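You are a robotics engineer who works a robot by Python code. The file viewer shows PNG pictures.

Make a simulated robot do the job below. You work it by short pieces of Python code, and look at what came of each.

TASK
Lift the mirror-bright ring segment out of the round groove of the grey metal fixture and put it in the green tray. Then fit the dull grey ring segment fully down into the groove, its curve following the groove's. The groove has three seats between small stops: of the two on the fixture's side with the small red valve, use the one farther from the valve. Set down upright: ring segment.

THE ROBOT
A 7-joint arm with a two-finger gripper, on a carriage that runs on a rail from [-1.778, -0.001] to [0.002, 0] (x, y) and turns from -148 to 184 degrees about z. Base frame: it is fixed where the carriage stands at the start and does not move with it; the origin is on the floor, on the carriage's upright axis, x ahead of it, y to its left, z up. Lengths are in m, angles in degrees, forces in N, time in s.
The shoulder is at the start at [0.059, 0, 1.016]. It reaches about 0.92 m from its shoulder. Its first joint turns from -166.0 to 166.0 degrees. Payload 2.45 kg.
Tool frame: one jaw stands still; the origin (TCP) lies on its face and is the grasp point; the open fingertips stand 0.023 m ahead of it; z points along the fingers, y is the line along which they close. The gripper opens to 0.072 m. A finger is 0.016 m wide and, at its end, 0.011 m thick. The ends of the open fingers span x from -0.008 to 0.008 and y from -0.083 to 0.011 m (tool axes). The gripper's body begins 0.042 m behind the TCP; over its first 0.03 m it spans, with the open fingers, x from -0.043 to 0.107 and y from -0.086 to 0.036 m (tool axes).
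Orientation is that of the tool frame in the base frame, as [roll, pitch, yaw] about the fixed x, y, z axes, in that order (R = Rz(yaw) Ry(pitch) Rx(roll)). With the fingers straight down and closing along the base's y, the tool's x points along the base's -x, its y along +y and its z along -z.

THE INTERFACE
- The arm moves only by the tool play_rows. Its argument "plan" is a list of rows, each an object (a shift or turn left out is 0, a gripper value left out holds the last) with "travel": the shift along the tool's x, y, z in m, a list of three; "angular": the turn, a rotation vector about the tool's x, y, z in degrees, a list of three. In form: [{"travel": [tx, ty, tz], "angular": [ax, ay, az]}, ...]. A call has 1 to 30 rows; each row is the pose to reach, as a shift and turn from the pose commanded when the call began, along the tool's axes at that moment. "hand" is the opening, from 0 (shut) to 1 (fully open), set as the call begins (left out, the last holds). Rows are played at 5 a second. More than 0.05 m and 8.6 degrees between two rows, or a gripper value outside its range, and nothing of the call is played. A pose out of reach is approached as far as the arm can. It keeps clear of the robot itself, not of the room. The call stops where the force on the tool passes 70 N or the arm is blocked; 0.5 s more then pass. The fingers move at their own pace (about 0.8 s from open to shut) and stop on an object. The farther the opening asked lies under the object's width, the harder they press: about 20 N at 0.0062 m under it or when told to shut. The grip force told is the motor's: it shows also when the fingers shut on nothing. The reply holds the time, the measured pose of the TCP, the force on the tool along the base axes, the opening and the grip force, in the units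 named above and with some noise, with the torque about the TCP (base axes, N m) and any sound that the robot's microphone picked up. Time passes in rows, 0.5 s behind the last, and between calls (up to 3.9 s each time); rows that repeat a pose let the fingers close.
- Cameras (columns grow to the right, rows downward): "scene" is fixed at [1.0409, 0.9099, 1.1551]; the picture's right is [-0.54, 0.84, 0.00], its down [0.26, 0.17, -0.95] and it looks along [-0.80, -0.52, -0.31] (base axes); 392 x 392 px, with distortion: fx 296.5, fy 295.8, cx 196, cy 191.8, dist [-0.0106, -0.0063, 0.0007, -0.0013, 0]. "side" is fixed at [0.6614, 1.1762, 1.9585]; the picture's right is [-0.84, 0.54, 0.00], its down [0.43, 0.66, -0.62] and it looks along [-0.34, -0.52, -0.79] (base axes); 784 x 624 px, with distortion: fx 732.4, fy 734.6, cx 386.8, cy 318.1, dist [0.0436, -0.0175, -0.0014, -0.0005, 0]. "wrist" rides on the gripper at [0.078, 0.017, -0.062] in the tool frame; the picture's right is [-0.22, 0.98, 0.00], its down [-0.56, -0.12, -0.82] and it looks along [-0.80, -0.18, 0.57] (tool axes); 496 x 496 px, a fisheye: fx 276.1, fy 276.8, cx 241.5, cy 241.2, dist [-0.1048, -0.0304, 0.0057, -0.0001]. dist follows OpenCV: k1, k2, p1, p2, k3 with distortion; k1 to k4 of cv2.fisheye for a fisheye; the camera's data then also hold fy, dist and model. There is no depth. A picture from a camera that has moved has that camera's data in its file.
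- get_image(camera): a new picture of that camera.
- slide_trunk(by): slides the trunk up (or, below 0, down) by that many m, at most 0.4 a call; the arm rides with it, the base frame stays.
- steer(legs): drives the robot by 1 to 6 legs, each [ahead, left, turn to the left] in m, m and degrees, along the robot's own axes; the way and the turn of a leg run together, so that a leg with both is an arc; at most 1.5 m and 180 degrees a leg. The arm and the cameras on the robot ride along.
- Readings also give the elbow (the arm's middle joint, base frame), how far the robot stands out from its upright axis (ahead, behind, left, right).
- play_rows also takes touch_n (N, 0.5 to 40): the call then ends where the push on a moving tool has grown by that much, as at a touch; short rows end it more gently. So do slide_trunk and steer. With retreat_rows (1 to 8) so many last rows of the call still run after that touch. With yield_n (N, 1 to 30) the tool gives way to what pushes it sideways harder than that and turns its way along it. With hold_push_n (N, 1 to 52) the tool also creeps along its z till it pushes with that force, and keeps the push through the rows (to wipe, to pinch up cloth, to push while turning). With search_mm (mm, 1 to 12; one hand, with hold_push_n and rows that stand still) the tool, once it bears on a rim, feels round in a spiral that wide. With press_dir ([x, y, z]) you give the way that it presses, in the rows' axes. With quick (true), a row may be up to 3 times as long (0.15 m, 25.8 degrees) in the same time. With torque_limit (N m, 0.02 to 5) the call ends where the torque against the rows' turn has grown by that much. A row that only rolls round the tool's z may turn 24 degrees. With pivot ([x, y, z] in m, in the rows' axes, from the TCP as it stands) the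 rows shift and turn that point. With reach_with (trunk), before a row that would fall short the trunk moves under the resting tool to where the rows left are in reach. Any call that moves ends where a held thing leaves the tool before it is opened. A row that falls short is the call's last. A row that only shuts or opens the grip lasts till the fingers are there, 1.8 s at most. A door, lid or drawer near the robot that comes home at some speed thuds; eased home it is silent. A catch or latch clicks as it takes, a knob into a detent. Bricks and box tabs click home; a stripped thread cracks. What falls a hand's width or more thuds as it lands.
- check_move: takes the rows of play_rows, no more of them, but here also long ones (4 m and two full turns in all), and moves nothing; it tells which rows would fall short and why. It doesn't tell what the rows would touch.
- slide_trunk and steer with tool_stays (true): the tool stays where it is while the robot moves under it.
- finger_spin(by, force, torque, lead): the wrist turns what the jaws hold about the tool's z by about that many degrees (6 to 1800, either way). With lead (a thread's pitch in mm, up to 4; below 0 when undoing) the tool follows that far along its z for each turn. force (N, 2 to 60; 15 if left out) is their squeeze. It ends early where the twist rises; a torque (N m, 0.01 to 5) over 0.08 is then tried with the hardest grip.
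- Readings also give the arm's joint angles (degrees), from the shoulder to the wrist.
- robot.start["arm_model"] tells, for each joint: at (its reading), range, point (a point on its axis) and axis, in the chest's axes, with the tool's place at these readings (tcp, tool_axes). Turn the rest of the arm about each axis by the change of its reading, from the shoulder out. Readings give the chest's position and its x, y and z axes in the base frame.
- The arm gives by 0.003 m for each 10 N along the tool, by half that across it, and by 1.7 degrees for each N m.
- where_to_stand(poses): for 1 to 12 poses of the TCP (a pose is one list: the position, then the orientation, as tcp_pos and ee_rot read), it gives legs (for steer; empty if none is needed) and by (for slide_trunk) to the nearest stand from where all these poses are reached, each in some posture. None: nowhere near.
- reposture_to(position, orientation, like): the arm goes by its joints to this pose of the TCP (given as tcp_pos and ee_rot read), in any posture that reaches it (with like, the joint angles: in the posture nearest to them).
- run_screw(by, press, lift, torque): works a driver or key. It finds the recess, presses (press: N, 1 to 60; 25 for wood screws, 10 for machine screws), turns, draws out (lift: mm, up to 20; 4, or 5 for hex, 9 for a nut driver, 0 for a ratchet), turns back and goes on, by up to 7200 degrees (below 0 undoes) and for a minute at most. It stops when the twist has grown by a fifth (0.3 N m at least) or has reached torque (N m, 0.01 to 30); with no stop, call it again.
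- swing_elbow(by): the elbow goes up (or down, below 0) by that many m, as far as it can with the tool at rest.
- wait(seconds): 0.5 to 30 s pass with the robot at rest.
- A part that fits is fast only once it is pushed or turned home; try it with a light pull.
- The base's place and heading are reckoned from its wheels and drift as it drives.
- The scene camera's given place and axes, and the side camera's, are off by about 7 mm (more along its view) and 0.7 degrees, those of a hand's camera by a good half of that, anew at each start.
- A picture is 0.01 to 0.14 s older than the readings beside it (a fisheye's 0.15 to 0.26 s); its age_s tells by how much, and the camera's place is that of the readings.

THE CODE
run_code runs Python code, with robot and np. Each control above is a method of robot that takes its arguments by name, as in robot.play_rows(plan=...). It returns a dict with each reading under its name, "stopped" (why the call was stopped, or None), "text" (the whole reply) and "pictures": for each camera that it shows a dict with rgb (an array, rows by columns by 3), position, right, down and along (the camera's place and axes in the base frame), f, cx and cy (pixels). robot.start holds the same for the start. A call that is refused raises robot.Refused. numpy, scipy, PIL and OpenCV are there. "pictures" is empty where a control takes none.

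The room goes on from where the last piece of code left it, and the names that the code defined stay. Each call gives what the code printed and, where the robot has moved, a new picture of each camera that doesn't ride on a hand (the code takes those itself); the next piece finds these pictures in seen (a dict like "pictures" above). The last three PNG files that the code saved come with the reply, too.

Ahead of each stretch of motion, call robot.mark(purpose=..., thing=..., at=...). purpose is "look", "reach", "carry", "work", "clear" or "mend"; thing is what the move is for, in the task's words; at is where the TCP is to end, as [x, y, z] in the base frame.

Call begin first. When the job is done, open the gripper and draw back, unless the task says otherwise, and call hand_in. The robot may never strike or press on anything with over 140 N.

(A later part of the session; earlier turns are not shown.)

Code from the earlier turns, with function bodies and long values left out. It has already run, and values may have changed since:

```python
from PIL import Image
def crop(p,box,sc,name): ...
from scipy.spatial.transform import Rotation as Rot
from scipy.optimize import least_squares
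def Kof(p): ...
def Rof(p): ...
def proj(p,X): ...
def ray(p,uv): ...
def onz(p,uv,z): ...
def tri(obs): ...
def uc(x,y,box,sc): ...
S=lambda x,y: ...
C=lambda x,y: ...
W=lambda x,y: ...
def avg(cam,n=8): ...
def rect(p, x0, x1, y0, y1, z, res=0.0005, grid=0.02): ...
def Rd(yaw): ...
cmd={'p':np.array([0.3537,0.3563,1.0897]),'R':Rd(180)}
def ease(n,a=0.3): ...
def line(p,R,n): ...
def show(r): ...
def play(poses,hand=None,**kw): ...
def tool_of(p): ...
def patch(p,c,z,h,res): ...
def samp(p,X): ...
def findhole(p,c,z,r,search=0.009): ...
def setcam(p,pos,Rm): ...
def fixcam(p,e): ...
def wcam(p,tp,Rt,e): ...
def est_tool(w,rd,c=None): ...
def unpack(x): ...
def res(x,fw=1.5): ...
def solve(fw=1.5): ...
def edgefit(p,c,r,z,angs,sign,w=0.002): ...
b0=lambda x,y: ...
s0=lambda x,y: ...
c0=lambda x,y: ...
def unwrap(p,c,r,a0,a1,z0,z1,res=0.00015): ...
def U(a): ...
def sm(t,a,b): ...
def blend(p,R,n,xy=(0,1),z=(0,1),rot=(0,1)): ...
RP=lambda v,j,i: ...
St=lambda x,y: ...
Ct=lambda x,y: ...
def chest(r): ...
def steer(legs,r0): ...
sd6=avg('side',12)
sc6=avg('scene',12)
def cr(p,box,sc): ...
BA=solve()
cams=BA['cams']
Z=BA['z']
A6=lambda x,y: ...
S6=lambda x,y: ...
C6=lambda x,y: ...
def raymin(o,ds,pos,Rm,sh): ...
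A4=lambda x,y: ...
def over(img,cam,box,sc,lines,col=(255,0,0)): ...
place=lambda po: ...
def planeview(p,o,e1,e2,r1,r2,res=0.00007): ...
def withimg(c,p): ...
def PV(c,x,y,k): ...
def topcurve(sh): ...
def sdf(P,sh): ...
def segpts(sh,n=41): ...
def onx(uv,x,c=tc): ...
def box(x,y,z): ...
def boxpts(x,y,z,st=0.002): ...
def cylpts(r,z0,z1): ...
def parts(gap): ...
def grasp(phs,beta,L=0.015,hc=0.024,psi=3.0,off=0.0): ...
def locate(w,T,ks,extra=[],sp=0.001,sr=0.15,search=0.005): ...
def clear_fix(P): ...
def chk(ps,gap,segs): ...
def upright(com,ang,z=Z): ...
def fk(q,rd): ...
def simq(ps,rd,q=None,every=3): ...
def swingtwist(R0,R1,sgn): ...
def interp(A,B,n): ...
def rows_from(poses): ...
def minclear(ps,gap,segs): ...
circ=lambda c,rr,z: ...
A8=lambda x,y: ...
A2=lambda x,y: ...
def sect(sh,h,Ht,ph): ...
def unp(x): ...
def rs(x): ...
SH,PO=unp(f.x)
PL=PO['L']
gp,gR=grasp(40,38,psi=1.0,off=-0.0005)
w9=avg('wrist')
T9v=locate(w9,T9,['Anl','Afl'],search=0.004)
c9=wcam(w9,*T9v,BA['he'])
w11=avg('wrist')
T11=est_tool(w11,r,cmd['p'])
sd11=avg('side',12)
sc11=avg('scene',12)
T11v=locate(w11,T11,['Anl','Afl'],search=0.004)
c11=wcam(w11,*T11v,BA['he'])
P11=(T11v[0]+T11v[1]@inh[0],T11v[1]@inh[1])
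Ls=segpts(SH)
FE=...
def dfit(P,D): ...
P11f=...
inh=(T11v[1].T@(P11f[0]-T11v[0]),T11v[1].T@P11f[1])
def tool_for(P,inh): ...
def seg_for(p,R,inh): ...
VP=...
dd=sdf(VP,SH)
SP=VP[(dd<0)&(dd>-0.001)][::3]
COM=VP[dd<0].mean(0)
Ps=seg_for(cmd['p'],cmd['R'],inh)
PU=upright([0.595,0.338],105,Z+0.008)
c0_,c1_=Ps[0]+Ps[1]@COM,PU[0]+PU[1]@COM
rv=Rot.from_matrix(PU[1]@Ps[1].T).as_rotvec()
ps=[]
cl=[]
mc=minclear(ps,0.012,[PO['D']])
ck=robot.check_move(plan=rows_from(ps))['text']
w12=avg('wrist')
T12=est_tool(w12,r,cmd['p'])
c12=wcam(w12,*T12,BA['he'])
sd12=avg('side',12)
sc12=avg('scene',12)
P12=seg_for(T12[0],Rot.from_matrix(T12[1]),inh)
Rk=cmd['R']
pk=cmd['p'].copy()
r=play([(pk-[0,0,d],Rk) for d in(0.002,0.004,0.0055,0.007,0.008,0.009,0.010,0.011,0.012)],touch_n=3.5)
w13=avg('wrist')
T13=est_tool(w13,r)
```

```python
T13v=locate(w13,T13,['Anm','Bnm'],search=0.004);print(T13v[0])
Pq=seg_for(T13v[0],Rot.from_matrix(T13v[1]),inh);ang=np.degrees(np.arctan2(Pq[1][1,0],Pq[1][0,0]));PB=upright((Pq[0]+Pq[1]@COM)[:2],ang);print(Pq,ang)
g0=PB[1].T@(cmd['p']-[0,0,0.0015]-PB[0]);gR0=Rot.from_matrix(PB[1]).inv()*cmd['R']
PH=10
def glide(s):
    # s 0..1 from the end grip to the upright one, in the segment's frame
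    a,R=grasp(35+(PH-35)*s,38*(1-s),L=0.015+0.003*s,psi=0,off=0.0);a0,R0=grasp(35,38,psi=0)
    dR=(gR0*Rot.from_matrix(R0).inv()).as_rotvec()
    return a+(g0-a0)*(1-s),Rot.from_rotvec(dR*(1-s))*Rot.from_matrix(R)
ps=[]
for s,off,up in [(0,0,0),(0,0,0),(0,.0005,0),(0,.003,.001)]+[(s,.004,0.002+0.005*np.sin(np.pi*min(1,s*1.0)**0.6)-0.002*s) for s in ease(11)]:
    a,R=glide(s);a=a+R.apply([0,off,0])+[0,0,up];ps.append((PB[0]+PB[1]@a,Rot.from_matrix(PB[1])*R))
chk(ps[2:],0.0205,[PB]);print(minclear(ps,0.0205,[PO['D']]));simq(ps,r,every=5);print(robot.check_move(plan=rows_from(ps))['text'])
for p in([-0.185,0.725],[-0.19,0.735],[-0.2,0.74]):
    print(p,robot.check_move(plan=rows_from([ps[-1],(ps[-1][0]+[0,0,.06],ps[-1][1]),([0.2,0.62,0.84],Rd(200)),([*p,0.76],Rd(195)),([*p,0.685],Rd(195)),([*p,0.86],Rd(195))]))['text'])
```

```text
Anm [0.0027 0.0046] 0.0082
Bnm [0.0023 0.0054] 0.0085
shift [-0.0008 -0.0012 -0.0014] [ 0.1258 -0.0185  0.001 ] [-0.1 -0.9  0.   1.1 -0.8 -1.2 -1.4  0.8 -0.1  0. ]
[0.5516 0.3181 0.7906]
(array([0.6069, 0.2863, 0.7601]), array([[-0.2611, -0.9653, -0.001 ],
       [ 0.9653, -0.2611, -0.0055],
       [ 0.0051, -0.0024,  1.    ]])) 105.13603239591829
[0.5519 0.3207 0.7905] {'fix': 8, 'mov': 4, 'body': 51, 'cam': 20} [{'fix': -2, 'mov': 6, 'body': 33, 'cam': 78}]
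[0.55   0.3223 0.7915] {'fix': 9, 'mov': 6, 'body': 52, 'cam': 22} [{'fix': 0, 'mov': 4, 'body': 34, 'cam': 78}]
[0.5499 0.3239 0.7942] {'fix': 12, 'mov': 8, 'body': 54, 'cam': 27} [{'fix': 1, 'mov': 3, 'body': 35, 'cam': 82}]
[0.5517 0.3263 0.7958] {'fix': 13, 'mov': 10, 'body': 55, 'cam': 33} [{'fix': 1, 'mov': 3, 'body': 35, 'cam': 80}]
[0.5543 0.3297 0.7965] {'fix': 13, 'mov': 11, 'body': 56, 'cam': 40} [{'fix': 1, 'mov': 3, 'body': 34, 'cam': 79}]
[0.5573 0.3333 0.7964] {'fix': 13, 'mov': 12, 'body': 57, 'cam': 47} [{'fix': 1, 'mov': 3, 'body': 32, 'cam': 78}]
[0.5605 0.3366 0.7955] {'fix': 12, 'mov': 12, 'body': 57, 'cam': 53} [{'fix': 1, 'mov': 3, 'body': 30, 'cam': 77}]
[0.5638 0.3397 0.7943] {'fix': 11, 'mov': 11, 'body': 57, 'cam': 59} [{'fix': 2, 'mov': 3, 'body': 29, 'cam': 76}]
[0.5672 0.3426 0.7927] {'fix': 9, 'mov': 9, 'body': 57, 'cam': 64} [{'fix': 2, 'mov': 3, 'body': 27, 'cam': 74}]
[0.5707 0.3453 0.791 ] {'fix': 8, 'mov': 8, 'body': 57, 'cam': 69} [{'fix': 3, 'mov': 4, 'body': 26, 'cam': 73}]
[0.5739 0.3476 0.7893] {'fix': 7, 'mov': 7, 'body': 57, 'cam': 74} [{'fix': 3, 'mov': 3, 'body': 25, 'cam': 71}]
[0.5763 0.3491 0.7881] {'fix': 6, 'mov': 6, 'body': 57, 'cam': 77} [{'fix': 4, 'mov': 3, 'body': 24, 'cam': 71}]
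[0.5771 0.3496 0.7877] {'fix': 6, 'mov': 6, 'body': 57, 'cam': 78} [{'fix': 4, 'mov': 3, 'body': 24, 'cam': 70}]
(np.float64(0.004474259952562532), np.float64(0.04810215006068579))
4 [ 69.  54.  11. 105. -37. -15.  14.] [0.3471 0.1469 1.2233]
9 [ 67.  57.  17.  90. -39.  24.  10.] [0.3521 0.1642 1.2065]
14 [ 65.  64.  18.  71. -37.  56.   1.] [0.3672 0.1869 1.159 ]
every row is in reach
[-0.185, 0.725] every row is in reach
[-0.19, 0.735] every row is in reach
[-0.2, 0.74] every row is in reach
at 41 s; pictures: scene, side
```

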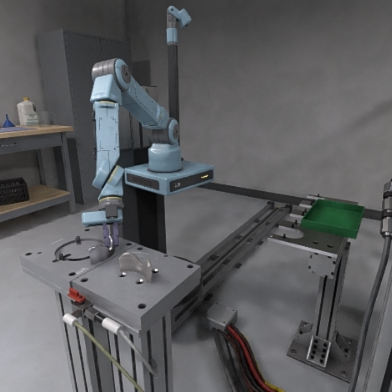

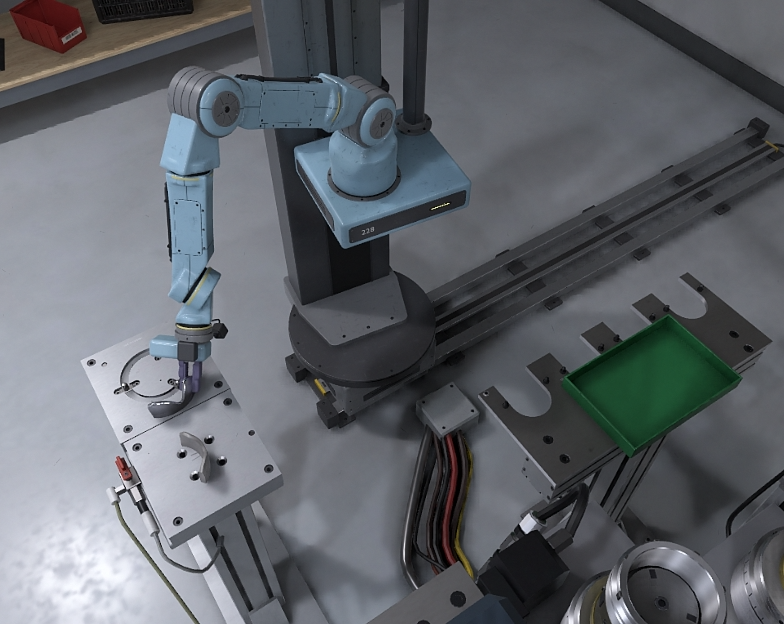

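```python
robot.mark(purpose='mend',thing='mirror-bright ring segment',at=list(ps[-1][0]))
r=play(ps,hand=0.022/0.072)
w14=avg('wrist');w14['rd']=r;T14=est_tool(w14,r);sd14=avg('side');sc14=avg('scene');print(T14[0],cmd['p'])
c14=wcam(w14,*T14,BA['he'])
Image.fromarray(over(w14,c14,(0,0,496,496),2,place(PB)+place(PO['D']))).save('a.png')
Image.fromarray(np.hstack([over(sd14,cams['sd'],(135,360,215,440),9,place(PB)),over(sc14,cams['sc'],(75,220,135,280),12,place(PB))])).save('b.png')
```

```text
t: 44.8
tcp_pos: [0.5755, 0.349, 0.787]
ee_rot: [180.0, -0.1, -154.9]
wrist_force: [-0.2, 0.0, -0.1]
ft_torque: [-0.01, 0.01, -0.02]
finger_gap: 0.022
gripper_force: 0.0
joint angles: [64.4, 64.2, 17.8, 71.1, -36.6, 56.0, 0.8]
elbow: [0.3663, 0.1873, 1.1615]
joints allow a turn about the tool's z of: [240.0, -180.0]
trunk travel left (down, up): [-0.499, 0.091]
robot x, y, heading: [-0.0004, 0.0023, 82.3]
stands out: [0.489, 0.39, 1.986, 0.587]
chest position: [-0.0007, -0.0001, 1.0152]
chest axes: [[0.1348, 0.9909, 0.0], [-0.9909, 0.1348, 0.0], [0.0, 0.0, 1.0]]
[0.5764 0.349  0.7876] [0.5771 0.3496 0.7877]
at 45 s; pictures: scene, side, a.png, b.png
```

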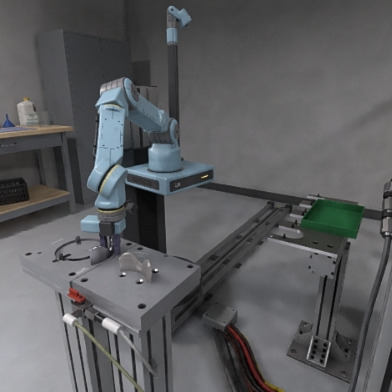

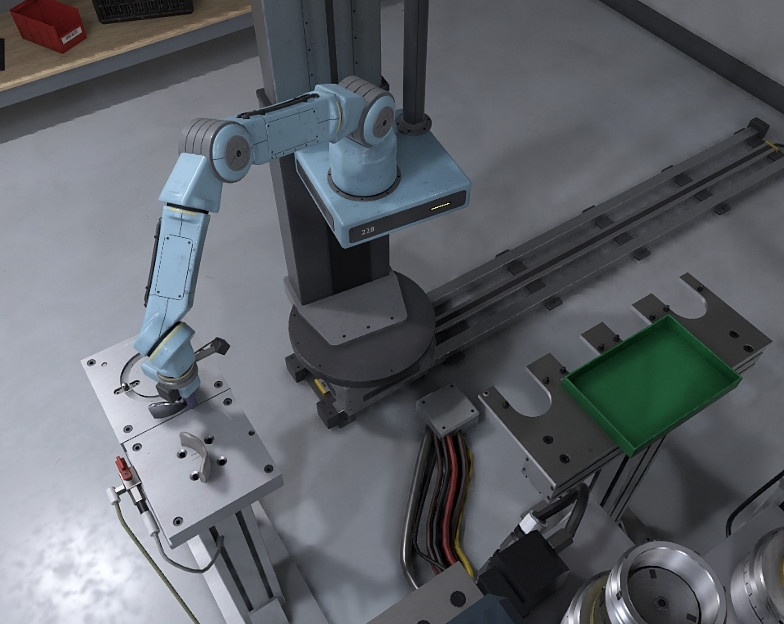

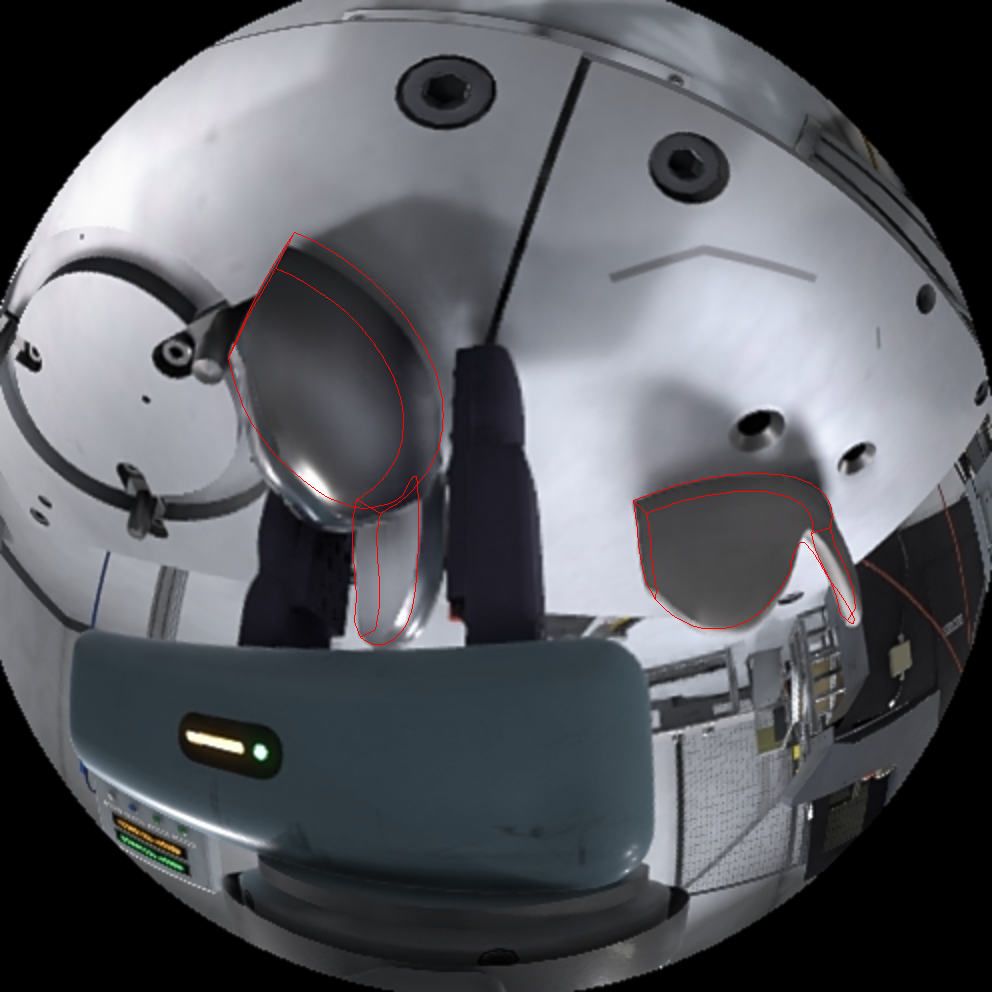

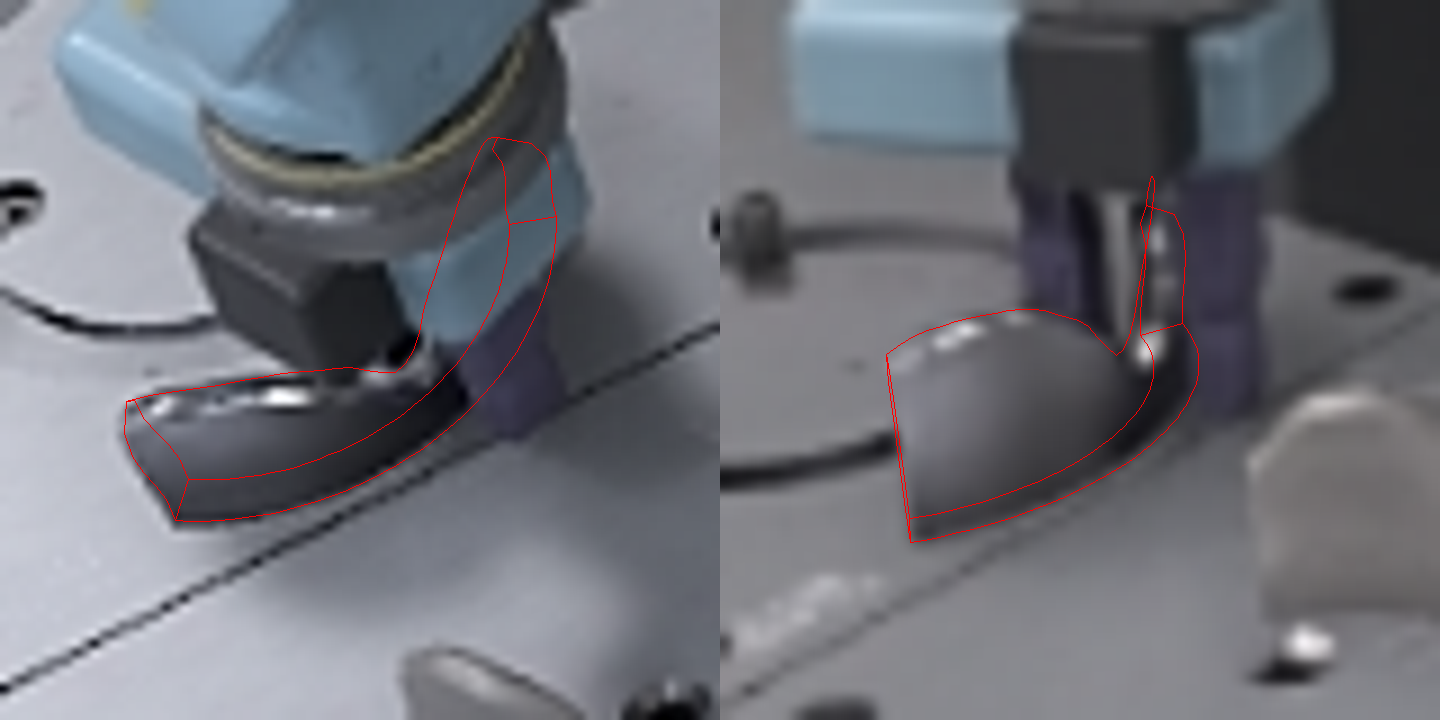

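```python
Rk=cmd['R'];pk=cmd['p']+Rk.apply([0,-0.0025,0])
r=play([((cmd['p']+pk)/2,Rk)]+[(pk,Rk)]*3,hand=0.0)
w15=avg('wrist');w15['rd']=r;T15=est_tool(w15,r)
assert 0.008<r['finger_gap']<0.015 and r['gripper_force']>15
robot.mark(purpose='carry',thing='mirror-bright ring segment',at=[-0.195,0.737,0.692])
r=play(blend(pk+[-0.012,0,0.055],Rk,7,xy=(0.3,1)))
w16=avg('wrist');w16['rd']=r;T16=est_tool(w16,r)
Image.fromarray(np.hstack([over(w,c14,(105,105,245,330),4,place(PB)) for w in(w14,w15,w16)])).save('a.png')
```

```text
t: 45.7
tcp_pos: [0.5767, 0.3469, 0.7887]
ee_rot: [-179.9, -0.1, -154.9]
wrist_force: [-1.3, 1.2, 0.1]
mean force: [-0.86, 1.07, 0.79]
ft_torque: [-0.03, -0.03, 0.02]
finger_gap: 0.0133
gripper_force: 19.8
joint angles: [64.5, 64.2, 17.7, 71.0, -36.7, 56.0, 0.6]
elbow: [0.3668, 0.1876, 1.157]
joints allow a turn about the tool's z of: [240.0, -180.0]
trunk travel left (down, up): [-0.499, 0.091]
robot x, y, heading: [-0.0004, 0.0023, 82.3]
stands out: [0.487, 0.39, 1.986, 0.588]
chest position: [-0.0007, 0.0, 1.0152]
chest axes: [[0.1347, 0.9909, 0.0], [-0.9909, 0.1347, -0.0001], [-0.0001, 0.0, 1.0]]
t: 47.5
tcp_pos: [0.5657, 0.3483, 0.8432]
ee_rot: [179.9, -0.2, -154.9]
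wrist_force: [0.2, -0.3, -3.1]
ft_torque: [0.06, 0.07, -0.01]
finger_gap: 0.0127
gripper_force: 19.9
joint angles: [64.7, 57.7, 18.1, 74.8, -35.6, 59.1, -0.6]
elbow: [0.3508, 0.1798, 1.2047]
joints allow a turn about the tool's z of: [270.0, -180.0]
trunk travel left (down, up): [-0.499, 0.091]
robot x, y, heading: [-0.0004, 0.0023, 82.3]
stands out: [0.485, 0.39, 1.986, 0.577]
chest position: [-0.0005, 0.0, 1.0152]
chest axes: [[0.1348, 0.9909, -0.0001], [-0.9909, 0.1348, 0.0001], [0.0001, 0.0001, 1.0]]
at 48 s; pictures: scene, side, a.png
```

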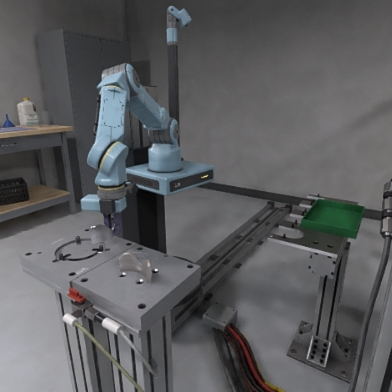

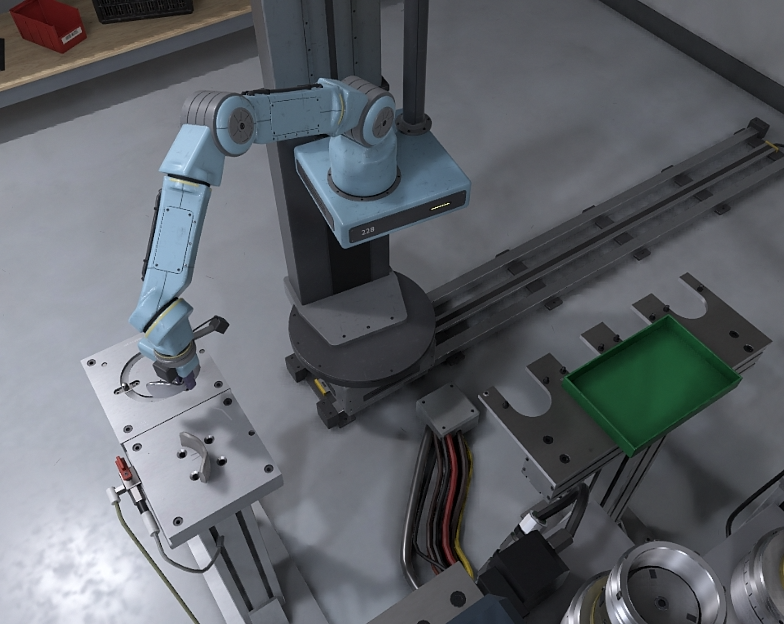

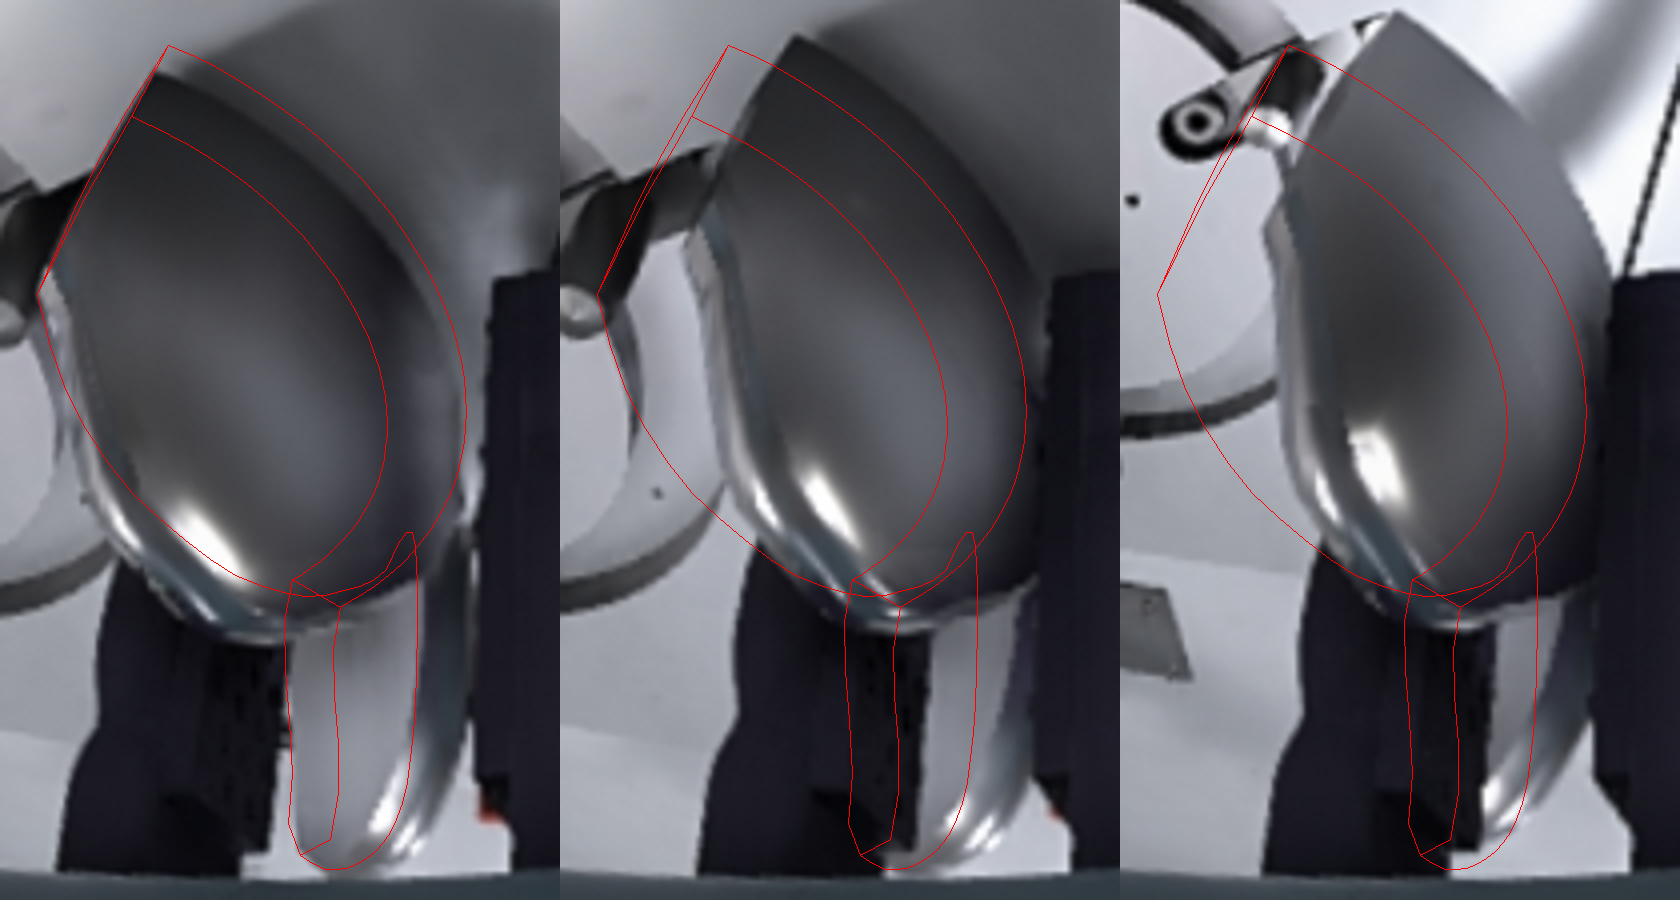

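```python
sd16=avg('side',12);sc16=avg('scene',12)
T14v=locate(w14,T14,['Anm','Bnm','Bh'],search=0.004);T16v=locate(w16,T16,['Anm','Bnm'],search=0.004)
c14=wcam(w14,*T14v,BA['he']);c16=wcam(w16,*T16v,BA['he'])
inh0=(T14v[1].T@(PB[0]-T14v[0]),T14v[1].T@PB[1]);P16=seg_for(T16v[0],Rot.from_matrix(T16v[1]),inh0)
Image.fromarray(np.hstack([over(sd14,cams['sd'],(140,375,200,425),12,place(PB)),over(sd16,cams['sd'],(137,353,197,403),12,place(P16))])).save('a.png')
def enh(p):
    q=dict(p);q['rgb']=np.clip((p['rgb'].astype(float)-40)*2.2,0,255).astype(np.uint8);return q
Image.fromarray(np.hstack([over(enh(sc14),cams['sc'],(80,230,130,275),14,place(PB)),over(enh(sc16),cams['sc'],(80,209,130,254),14,place(P16))])).save('b.png')
Image.fromarray(over(w16,c16,(0,0,496,496),2,place(P16)+place(PO['D']))).save('c.png')
```

```text
Anm [ 0.0008 -0.0006] 0.0084
Bnm [ 0.0006 -0.0003] 0.0084
Bh [0.0004 0.0002] 0.0059
shift [-0.0006  0.0004 -0.0006] [ 0.0243 -0.0081 -0.1453] [ 0.2 -0.8 -0.4  0.7 -0.1  0.  -0.6  0.4 -0.6  0.2 -0.1 -1. ]
Anm [0.0008 0.0005] 0.0084
Bnm [0.0006 0.0011] 0.0084
shift [-0.0004 -0.0005 -0.0014] [-0.0242 -0.0153 -0.049 ] [ 0.6 -0.4 -0.8  0.3 -0.4 -0.5 -1.4 -0.2 -0.1 -0.3]
at 48 s; pictures: a.png, b.png, c.png
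```

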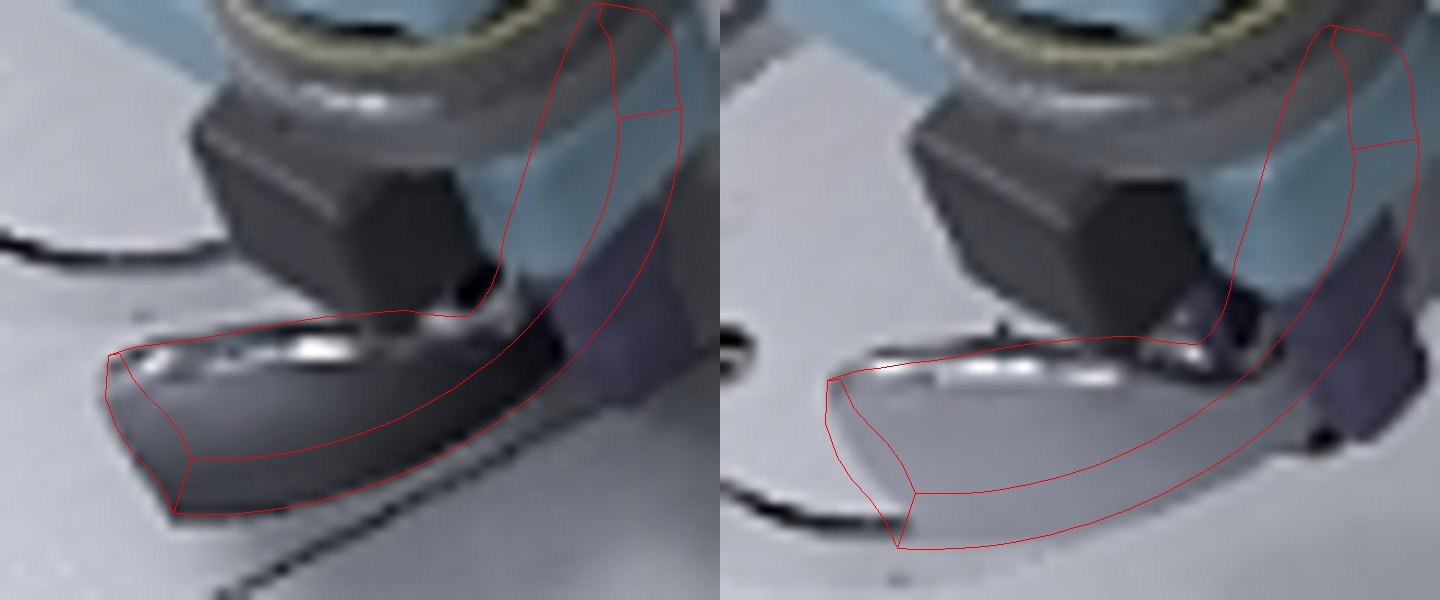

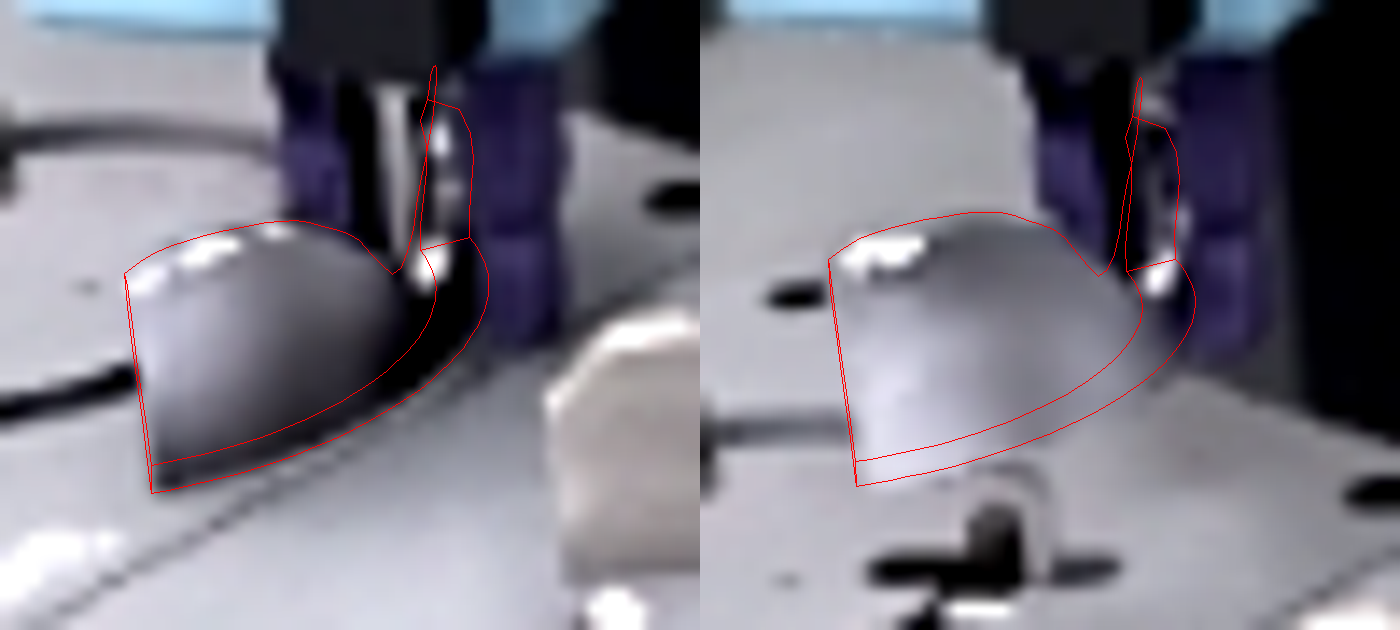

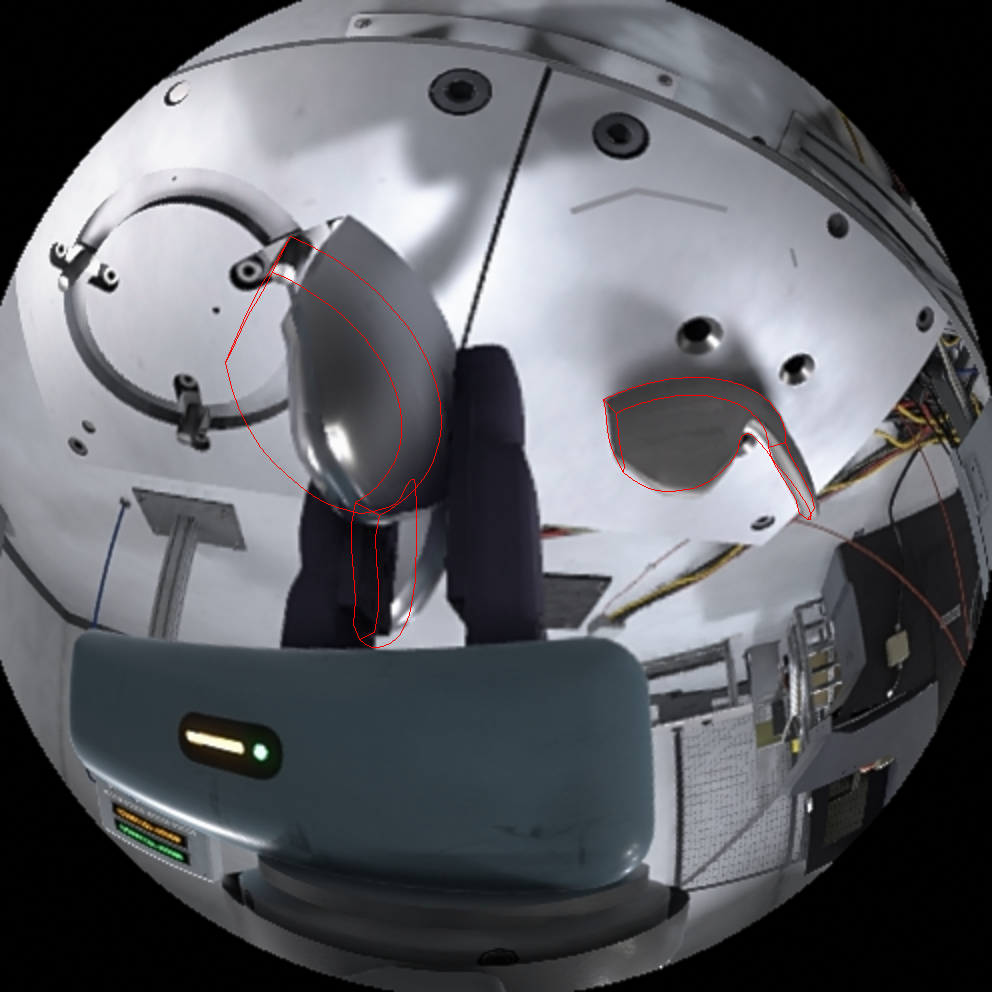

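```python
FE['H2']=Ls[2][32];FE['H1']=Ls[2][5];gp=np.array([0.06,0.01,0.02])
P16f=dfit(P16,[(c16,'E2o',(122,-62),4),(c16,'E2t',(107,-63),4),(c16,'H2',(70,-13),4),(c16,'H1',(30,-40),4),(cams['sd'],'E1o',(15,-12),12),(cams['sd'],'E1t',(5,-20),12),(cams['sc'],'E1o',(0,5),14)])
inh=(T16v[1].T@(P16f[0]-T16v[0]),T16v[1].T@P16f[1]);print(P16f,inh)
PTr=upright([-0.178,0.725],93,0.663);pT,RT=tool_for(PTr,inh);print(pT,RT.as_euler('xyz',degrees=True))
pol=lambda p:np.array([np.hypot(p[0],p[1]),np.arctan2(p[1],p[0]),p[2]])
a,b=pol(cmd['p']),pol(pT+[0,0,0.05]);rv=(cmd['R'].inv()*RT).as_rotvec();ps=[]
for t in np.arange(1,27)/26:
    s=sm(t,0,1);rr=a[0]+(b[0]-a[0])*sm(t,0.3,1);an=a[1]+(b[1]-a[1])*s;z=a[2]+(b[2]-a[2])*sm(t,.35,1)
    ps.append((np.array([rr*np.cos(an),rr*np.sin(an),z]),cmd['R']*Rot.from_rotvec(rv*s)))
simq(ps+[(pT,RT)],r,every=6);ck=robot.check_move(plan=rows_from(ps+[(pT-[0,0,0.008],RT)]))['text'];print(ck)
assert 'every row' in ck and P16f[1][2,2]>0.98
robot.mark(purpose='carry',thing='mirror-bright ring segment',at=list(pT))
r=play(ps)
w17=avg('wrist');w17['rd']=r;T17=est_tool(w17,r,cmd['p']);c17=wcam(w17,*T17,BA['he'])
Image.fromarray(over(w17,c17,(0,0,496,496),2,place(seg_for(T17[0],Rot.from_matrix(T17[1]),inh))+box((-.398,-.095),(.664,.863),(.663,.695)))).save('a.png')
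```

```text
[-0.0039  0.0073 -0.0002] [ 2.2516 -5.8055 -4.2475] [ 0.2  1.7 -4.7  3.1  5.9 -4.4 -8.3  4.3  6.9  5.4  4.8  5.5  6.8  1.8 -2.   3.7 -0.1]
(array([0.5871, 0.2913, 0.8068]), array([[-0.1874, -0.9802,  0.064 ],
       [ 0.9771, -0.1927, -0.0903],
       [ 0.1009,  0.0456,  0.9939]])) (array([ 0.0038, -0.0594,  0.0348]), array([[-0.2426,  0.97  , -0.017 ],
       [ 0.9649,  0.2395, -0.1076],
       [-0.1003, -0.0425, -0.994 ]]))
[-0.1914  0.7348  0.6913] [-173.8206    0.9717 -162.9578]
5 [ 54.  56.  17.  77. -35.  58.  12.] [0.317  0.2412 1.2087]
11 [ 27.  58.  15.  76. -35.  59.  38.] [0.2084 0.3612 1.2019]
17 [ -2.  69.  12.  58. -35.  69.  60.] [0.0413 0.4497 1.1282]
23 [-21.  84.  10.  30. -37.  86.  67.] [-0.0905  0.4551  1.0215]
26 [-25. 105.   7.  -9. -42. 109.  54.] [-0.1069  0.4443  0.9444]
would fall short: row 27 (row 27: the arm is stretched; short by 0.028 m and 0.0 degrees; the last pose is in reach with the trunk moved by -0.05 m; with reach_with the robot looks for a place from which the rows are in reach)
Traceback (most recent call last):
  File "code41", line 12, in <module>
    assert 'every row' in ck and P16f[1][2,2]>0.98
           ^^^^^^^^^^^^^^^^^^^^^^^^^^^^^^^^^^^^^^^
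AssertionError
at 48 s; pictures: scene, side
```

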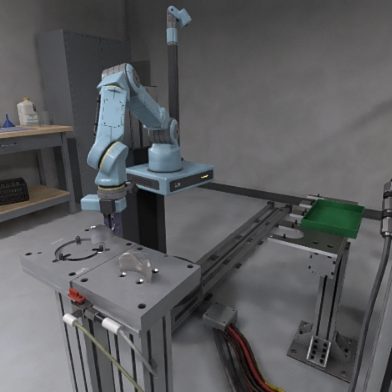

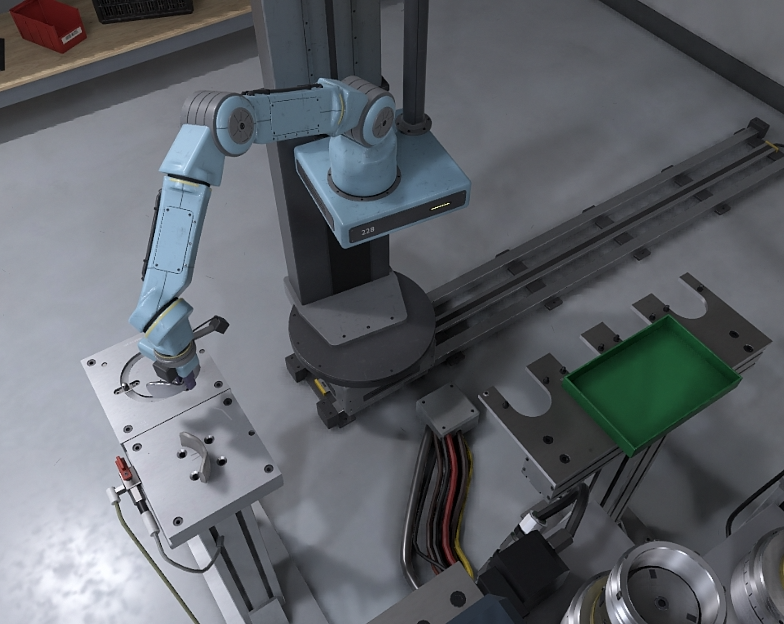

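```python
P16s=(P16[0]+T16v[1]@[0,0.004,0],P16[1])
def rel(c,k,d,sc): return (c,k,np.array(d)/sc+proj(c,P16[0]+P16[1]@FE[k])[0]-proj(c,P16s[0]+P16s[1]@FE[k])[0],1)
P16f=dfit(P16s,[rel(*o) for o in[(c16,'E2o',(122,-62),4),(c16,'E2t',(107,-63),4),(c16,'H2',(70,-13),4),(cams['sd'],'E1o',(15,-12),12),(cams['sd'],'E1t',(5,-20),12),(cams['sc'],'E1o',(0,5),14)]])
inh=(T16v[1].T@(P16f[0]-T16v[0]),T16v[1].T@P16f[1]);print(P16f,inh)
Image.fromarray(np.hstack([over(w14,c14,(105,105,245,330),4,place(PB)),over(w16,c16,(105,105,245,330),4,place(P16f))])).save('a.png')
Image.fromarray(np.hstack([over(sd16,cams['sd'],(137,353,197,403),12,place(P16f)),over(enh(sc16),cams['sc'],(80,209,130,259),12,place(P16f))])).save('b.png')
for c_,an in[([-0.16,0.74],180),([-0.17,0.74],190),([-0.175,0.74],205)]:
    PTr=upright(c_,an,0.663);pT,RT=tool_for(PTr,inh);Q=SP@PTr[1].T+PTr[0];print(pT,RT.as_euler('xyz',degrees=True),Q.min(0),Q.max(0))
    a,b=pol(cmd['p']),pol(pT+[0,0,0.05]);rv=(cmd['R'].inv()*RT).as_rotvec();ps=[]
    for t in np.arange(1,27)/26:
        s=sm(t,0,1);rr=a[0]+(b[0]-a[0])*sm(t,0.3,1);an=a[1]+(b[1]-a[1])*s;z=a[2]+(b[2]-a[2])*sm(t,.35,1)
        ps.append((np.array([rr*np.cos(an),rr*np.sin(an),z]),cmd['R']*Rot.from_rotvec(rv*s)))
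    simq(ps+[(pT,RT)],r,every=13);ck=robot.check_move(plan=rows_from(ps+[(pT-[0,0,0.012],RT)]))['text'];print(ck)
```

```text
[ 0.0005  0.0002 -0.0011] [  2.9442  -4.3274 -10.9207] [ 1.7  0.7 -2.4  1.6  1.2 -1.9  1.4 -2.1 -0.2 -1.2  0.3  0.8  0.3  0.1 -0.6]
(array([0.5831, 0.2851, 0.8075]), array([[-0.0729, -0.9951,  0.0661],
       [ 0.9948, -0.0772, -0.0663],
       [ 0.071 ,  0.061 ,  0.9956]])) (array([ 0.01  , -0.0633,  0.0342]), array([[-0.354 ,  0.9348, -0.0291],
       [ 0.9326,  0.3504, -0.0867],
       [-0.0709, -0.0578, -0.9958]]))
[-0.1737  0.7244  0.6919] [-175.0222    1.6655  -69.261 ] [-0.1728  0.6882  0.6635] [-0.1408  0.7912  0.7095]
12 [ 29.  58.  24.  78. -45.  56.   5.] [0.2111 0.3617 1.1981]
25 [-14.  77.  27.  53. -56.  65.  -3.] [-0.053   0.4581  1.0754]
26 [-15.  82.  26.  49. -56.  63.  -3.] [-0.0586  0.4613  1.0351]
every row is in reach
[-0.1808  0.7222  0.6919] [-175.0222    1.6655  -59.261 ] [-0.1852  0.6907  0.6635] [-0.1444  0.7923  0.7095]
12 [ 29.  58.  25.  79. -46.  56.   1.] [0.2126 0.3609 1.1977]
25 [-14.  77.  28.  54. -57.  64. -11.] [-0.0515  0.4582  1.0766]
26 [-14.  82.  28.  50. -58.  62. -11.] [-0.0573  0.4614  1.0367]
every row is in reach
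[-0.1808  0.72    0.6919] [-175.0222    1.6655  -44.261 ] [-0.1949  0.6973  0.6635] [-0.1399  0.7911  0.7095]
12 [ 30.  59.  26.  79. -48.  55.  -6.] [0.2173 0.358  1.1972]
25 [-12.  76.  31.  56. -60.  63. -24.] [-0.0414  0.4591  1.0794]
26 [-13.  82.  30.  53. -60.  60. -23.] [-0.0475  0.4627  1.0401]
every row is in reach
at 48 s; pictures: scene, side, a.png, b.png
```

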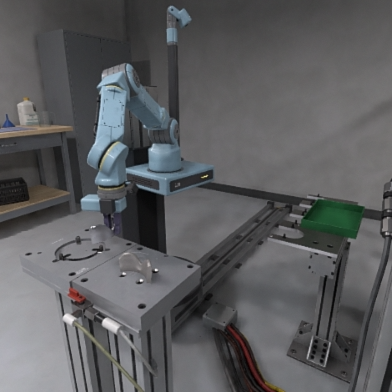

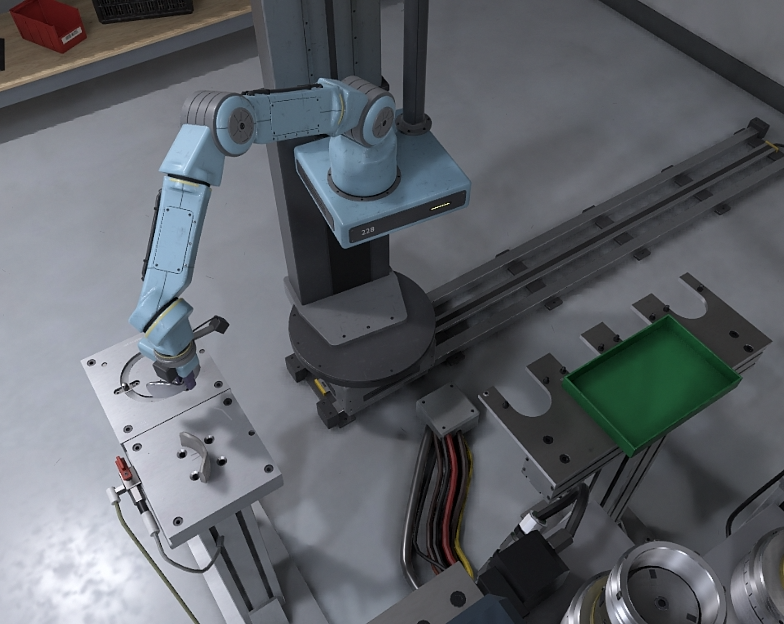

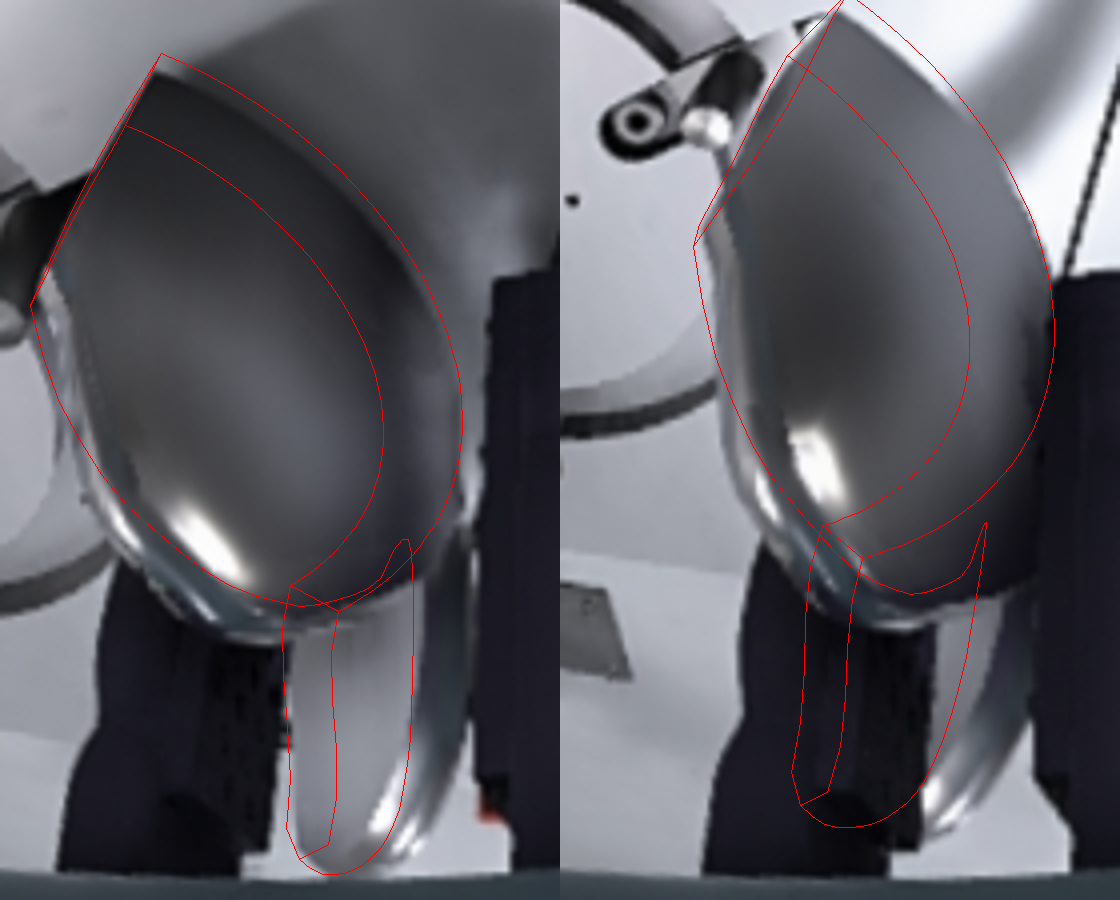

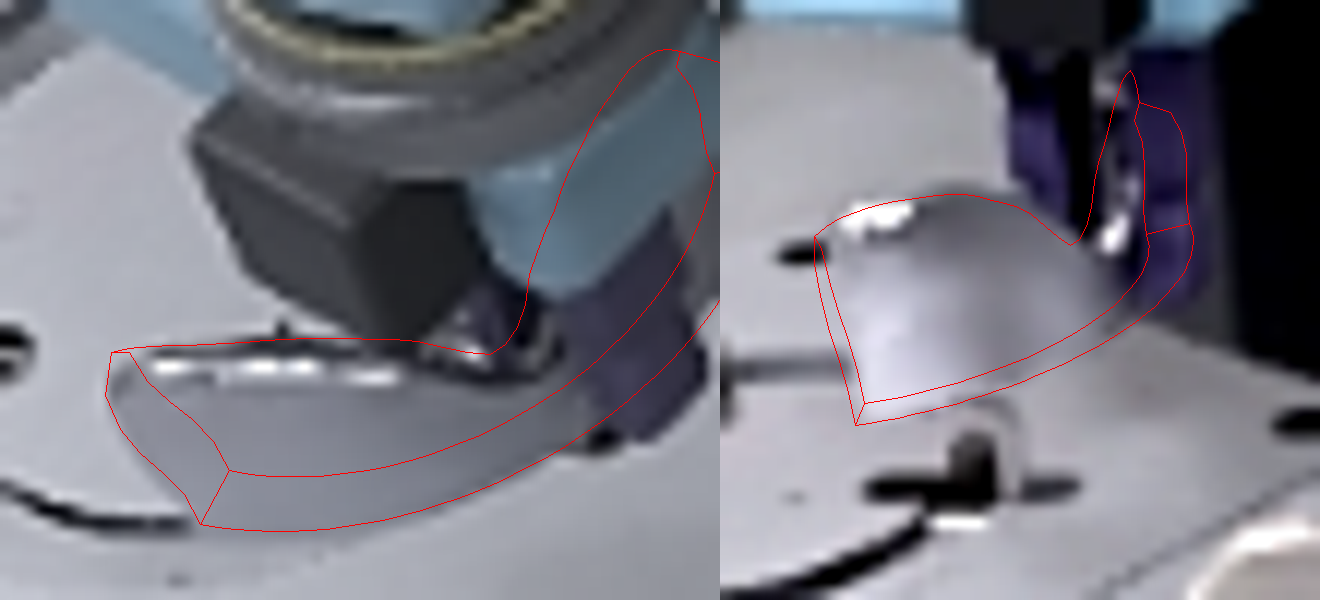

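```python
PTr=upright([-0.168,0.748],180,0.663);pT,RT=tool_for(PTr,inh)
a,b=pol(cmd['p']),pol(pT+[0,0,0.05]);rv=(cmd['R'].inv()*RT).as_rotvec();ps=[]
for t in np.arange(1,27)/26:
    s=sm(t,0,1);rr=a[0]+(b[0]-a[0])*sm(t,0.3,1);an=a[1]+(b[1]-a[1])*s;z=a[2]+(b[2]-a[2])*sm(t,.35,1)
    ps.append((np.array([rr*np.cos(an),rr*np.sin(an),z]),cmd['R']*Rot.from_rotvec(rv*s)))
dmin=min(sdf((SP@seg_for(p,R,inh)[1].T+seg_for(p,R,inh)[0]-PO['D'][0])@PO['D'][1],SH).min() for p,R in ps[:10])
ck=robot.check_move(plan=rows_from(ps+[(pT-[0,0,0.012],RT)]))['text'];print(ck,dmin,pT)
assert 'every row' in ck and dmin>0.02
robot.mark(purpose='carry',thing='mirror-bright ring segment',at=list(pT))
r=play(ps)
w17=avg('wrist');w17['rd']=r;T17=est_tool(w17,r,cmd['p']);c17=wcam(w17,*T17,BA['he'])
Image.fromarray(over(w17,c17,(0,0,496,496),2,place(seg_for(T17[0],Rot.from_matrix(T17[1]),inh))+box((-.398,-.095),(.664,.863),(.663,.695)))).save('a.png')
```

```text
every row is in reach 0.037776214701017004 [-0.1817  0.7324  0.6919]
Traceback (most recent call last):
  File "code43", line 11, in <module>
    r=play(ps)
  File "code4", line 21, in play
    r=robot.play_rows(plan=rows,**kw)
Refused: row 14 steps farther than a row can; nothing moved
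at 48 s; pictures: scene, side
```

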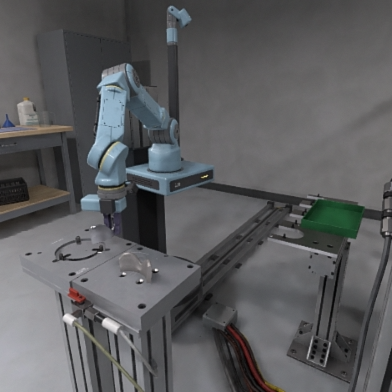

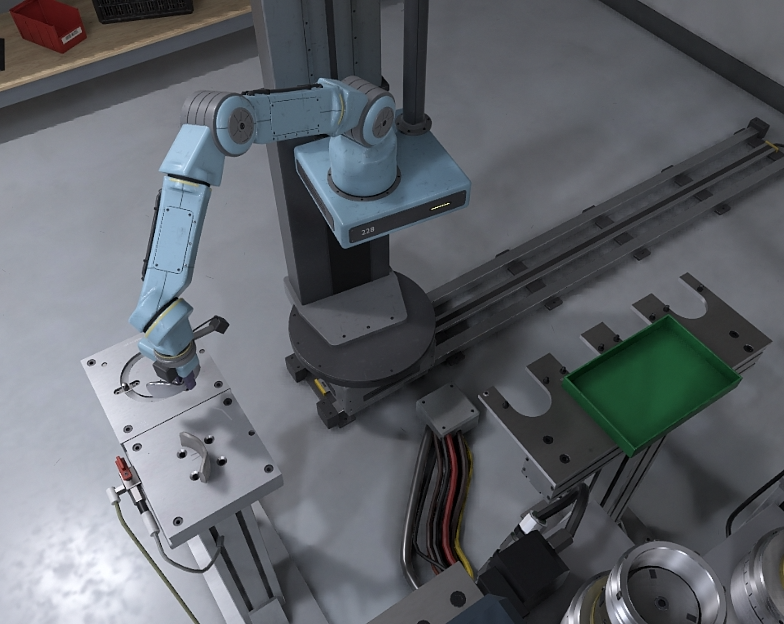

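```python
ps=[]
for t in np.arange(1,31)/30:
    s=sm(t,0,1);rr=a[0]+(b[0]-a[0])*sm(t,0.3,1);an=a[1]+(b[1]-a[1])*s;z=a[2]+(b[2]-a[2])*sm(t,.35,1)
    ps.append((np.array([rr*np.cos(an),rr*np.sin(an),z]),cmd['R']*Rot.from_rotvec(rv*s)))
r=play(ps)
w17=avg('wrist');w17['rd']=r;T17=est_tool(w17,r,cmd['p']);c17=wcam(w17,*T17,BA['he'])
Image.fromarray(over(w17,c17,(0,0,496,496),2,place(seg_for(T17[0],Rot.from_matrix(T17[1]),inh))+box((-.398,-.095),(.664,.863),(.663,.695)))).save('a.png')
```

```text
t: 53.8
tcp_pos: [-0.1824, 0.7308, 0.7422]
ee_rot: [-174.8, 1.7, -69.3]
wrist_force: [0.1, 0.0, -3.0]
ft_torque: [-0.04, 0.04, 0.02]
finger_gap: 0.0127
gripper_force: 19.9
joint angles: [-15.6, 78.3, 25.7, 48.3, -54.8, 67.8, -5.6]
elbow: [-0.0646, 0.4569, 1.0614]
joints allow a turn about the tool's z of: [220.0, -170.0]
trunk travel left (down, up): [-0.499, 0.091]
robot x, y, heading: [-0.0003, 0.0023, 82.3]
stands out: [0.754, 0.39, 1.986, 0.227]
chest position: [-0.0008, 0.0001, 1.0156]
chest axes: [[0.1348, 0.9909, -0.0001], [-0.9909, 0.1348, -0.0002], [-0.0002, 0.0001, 1.0]]
at 54 s; pictures: scene, side, a.png
```

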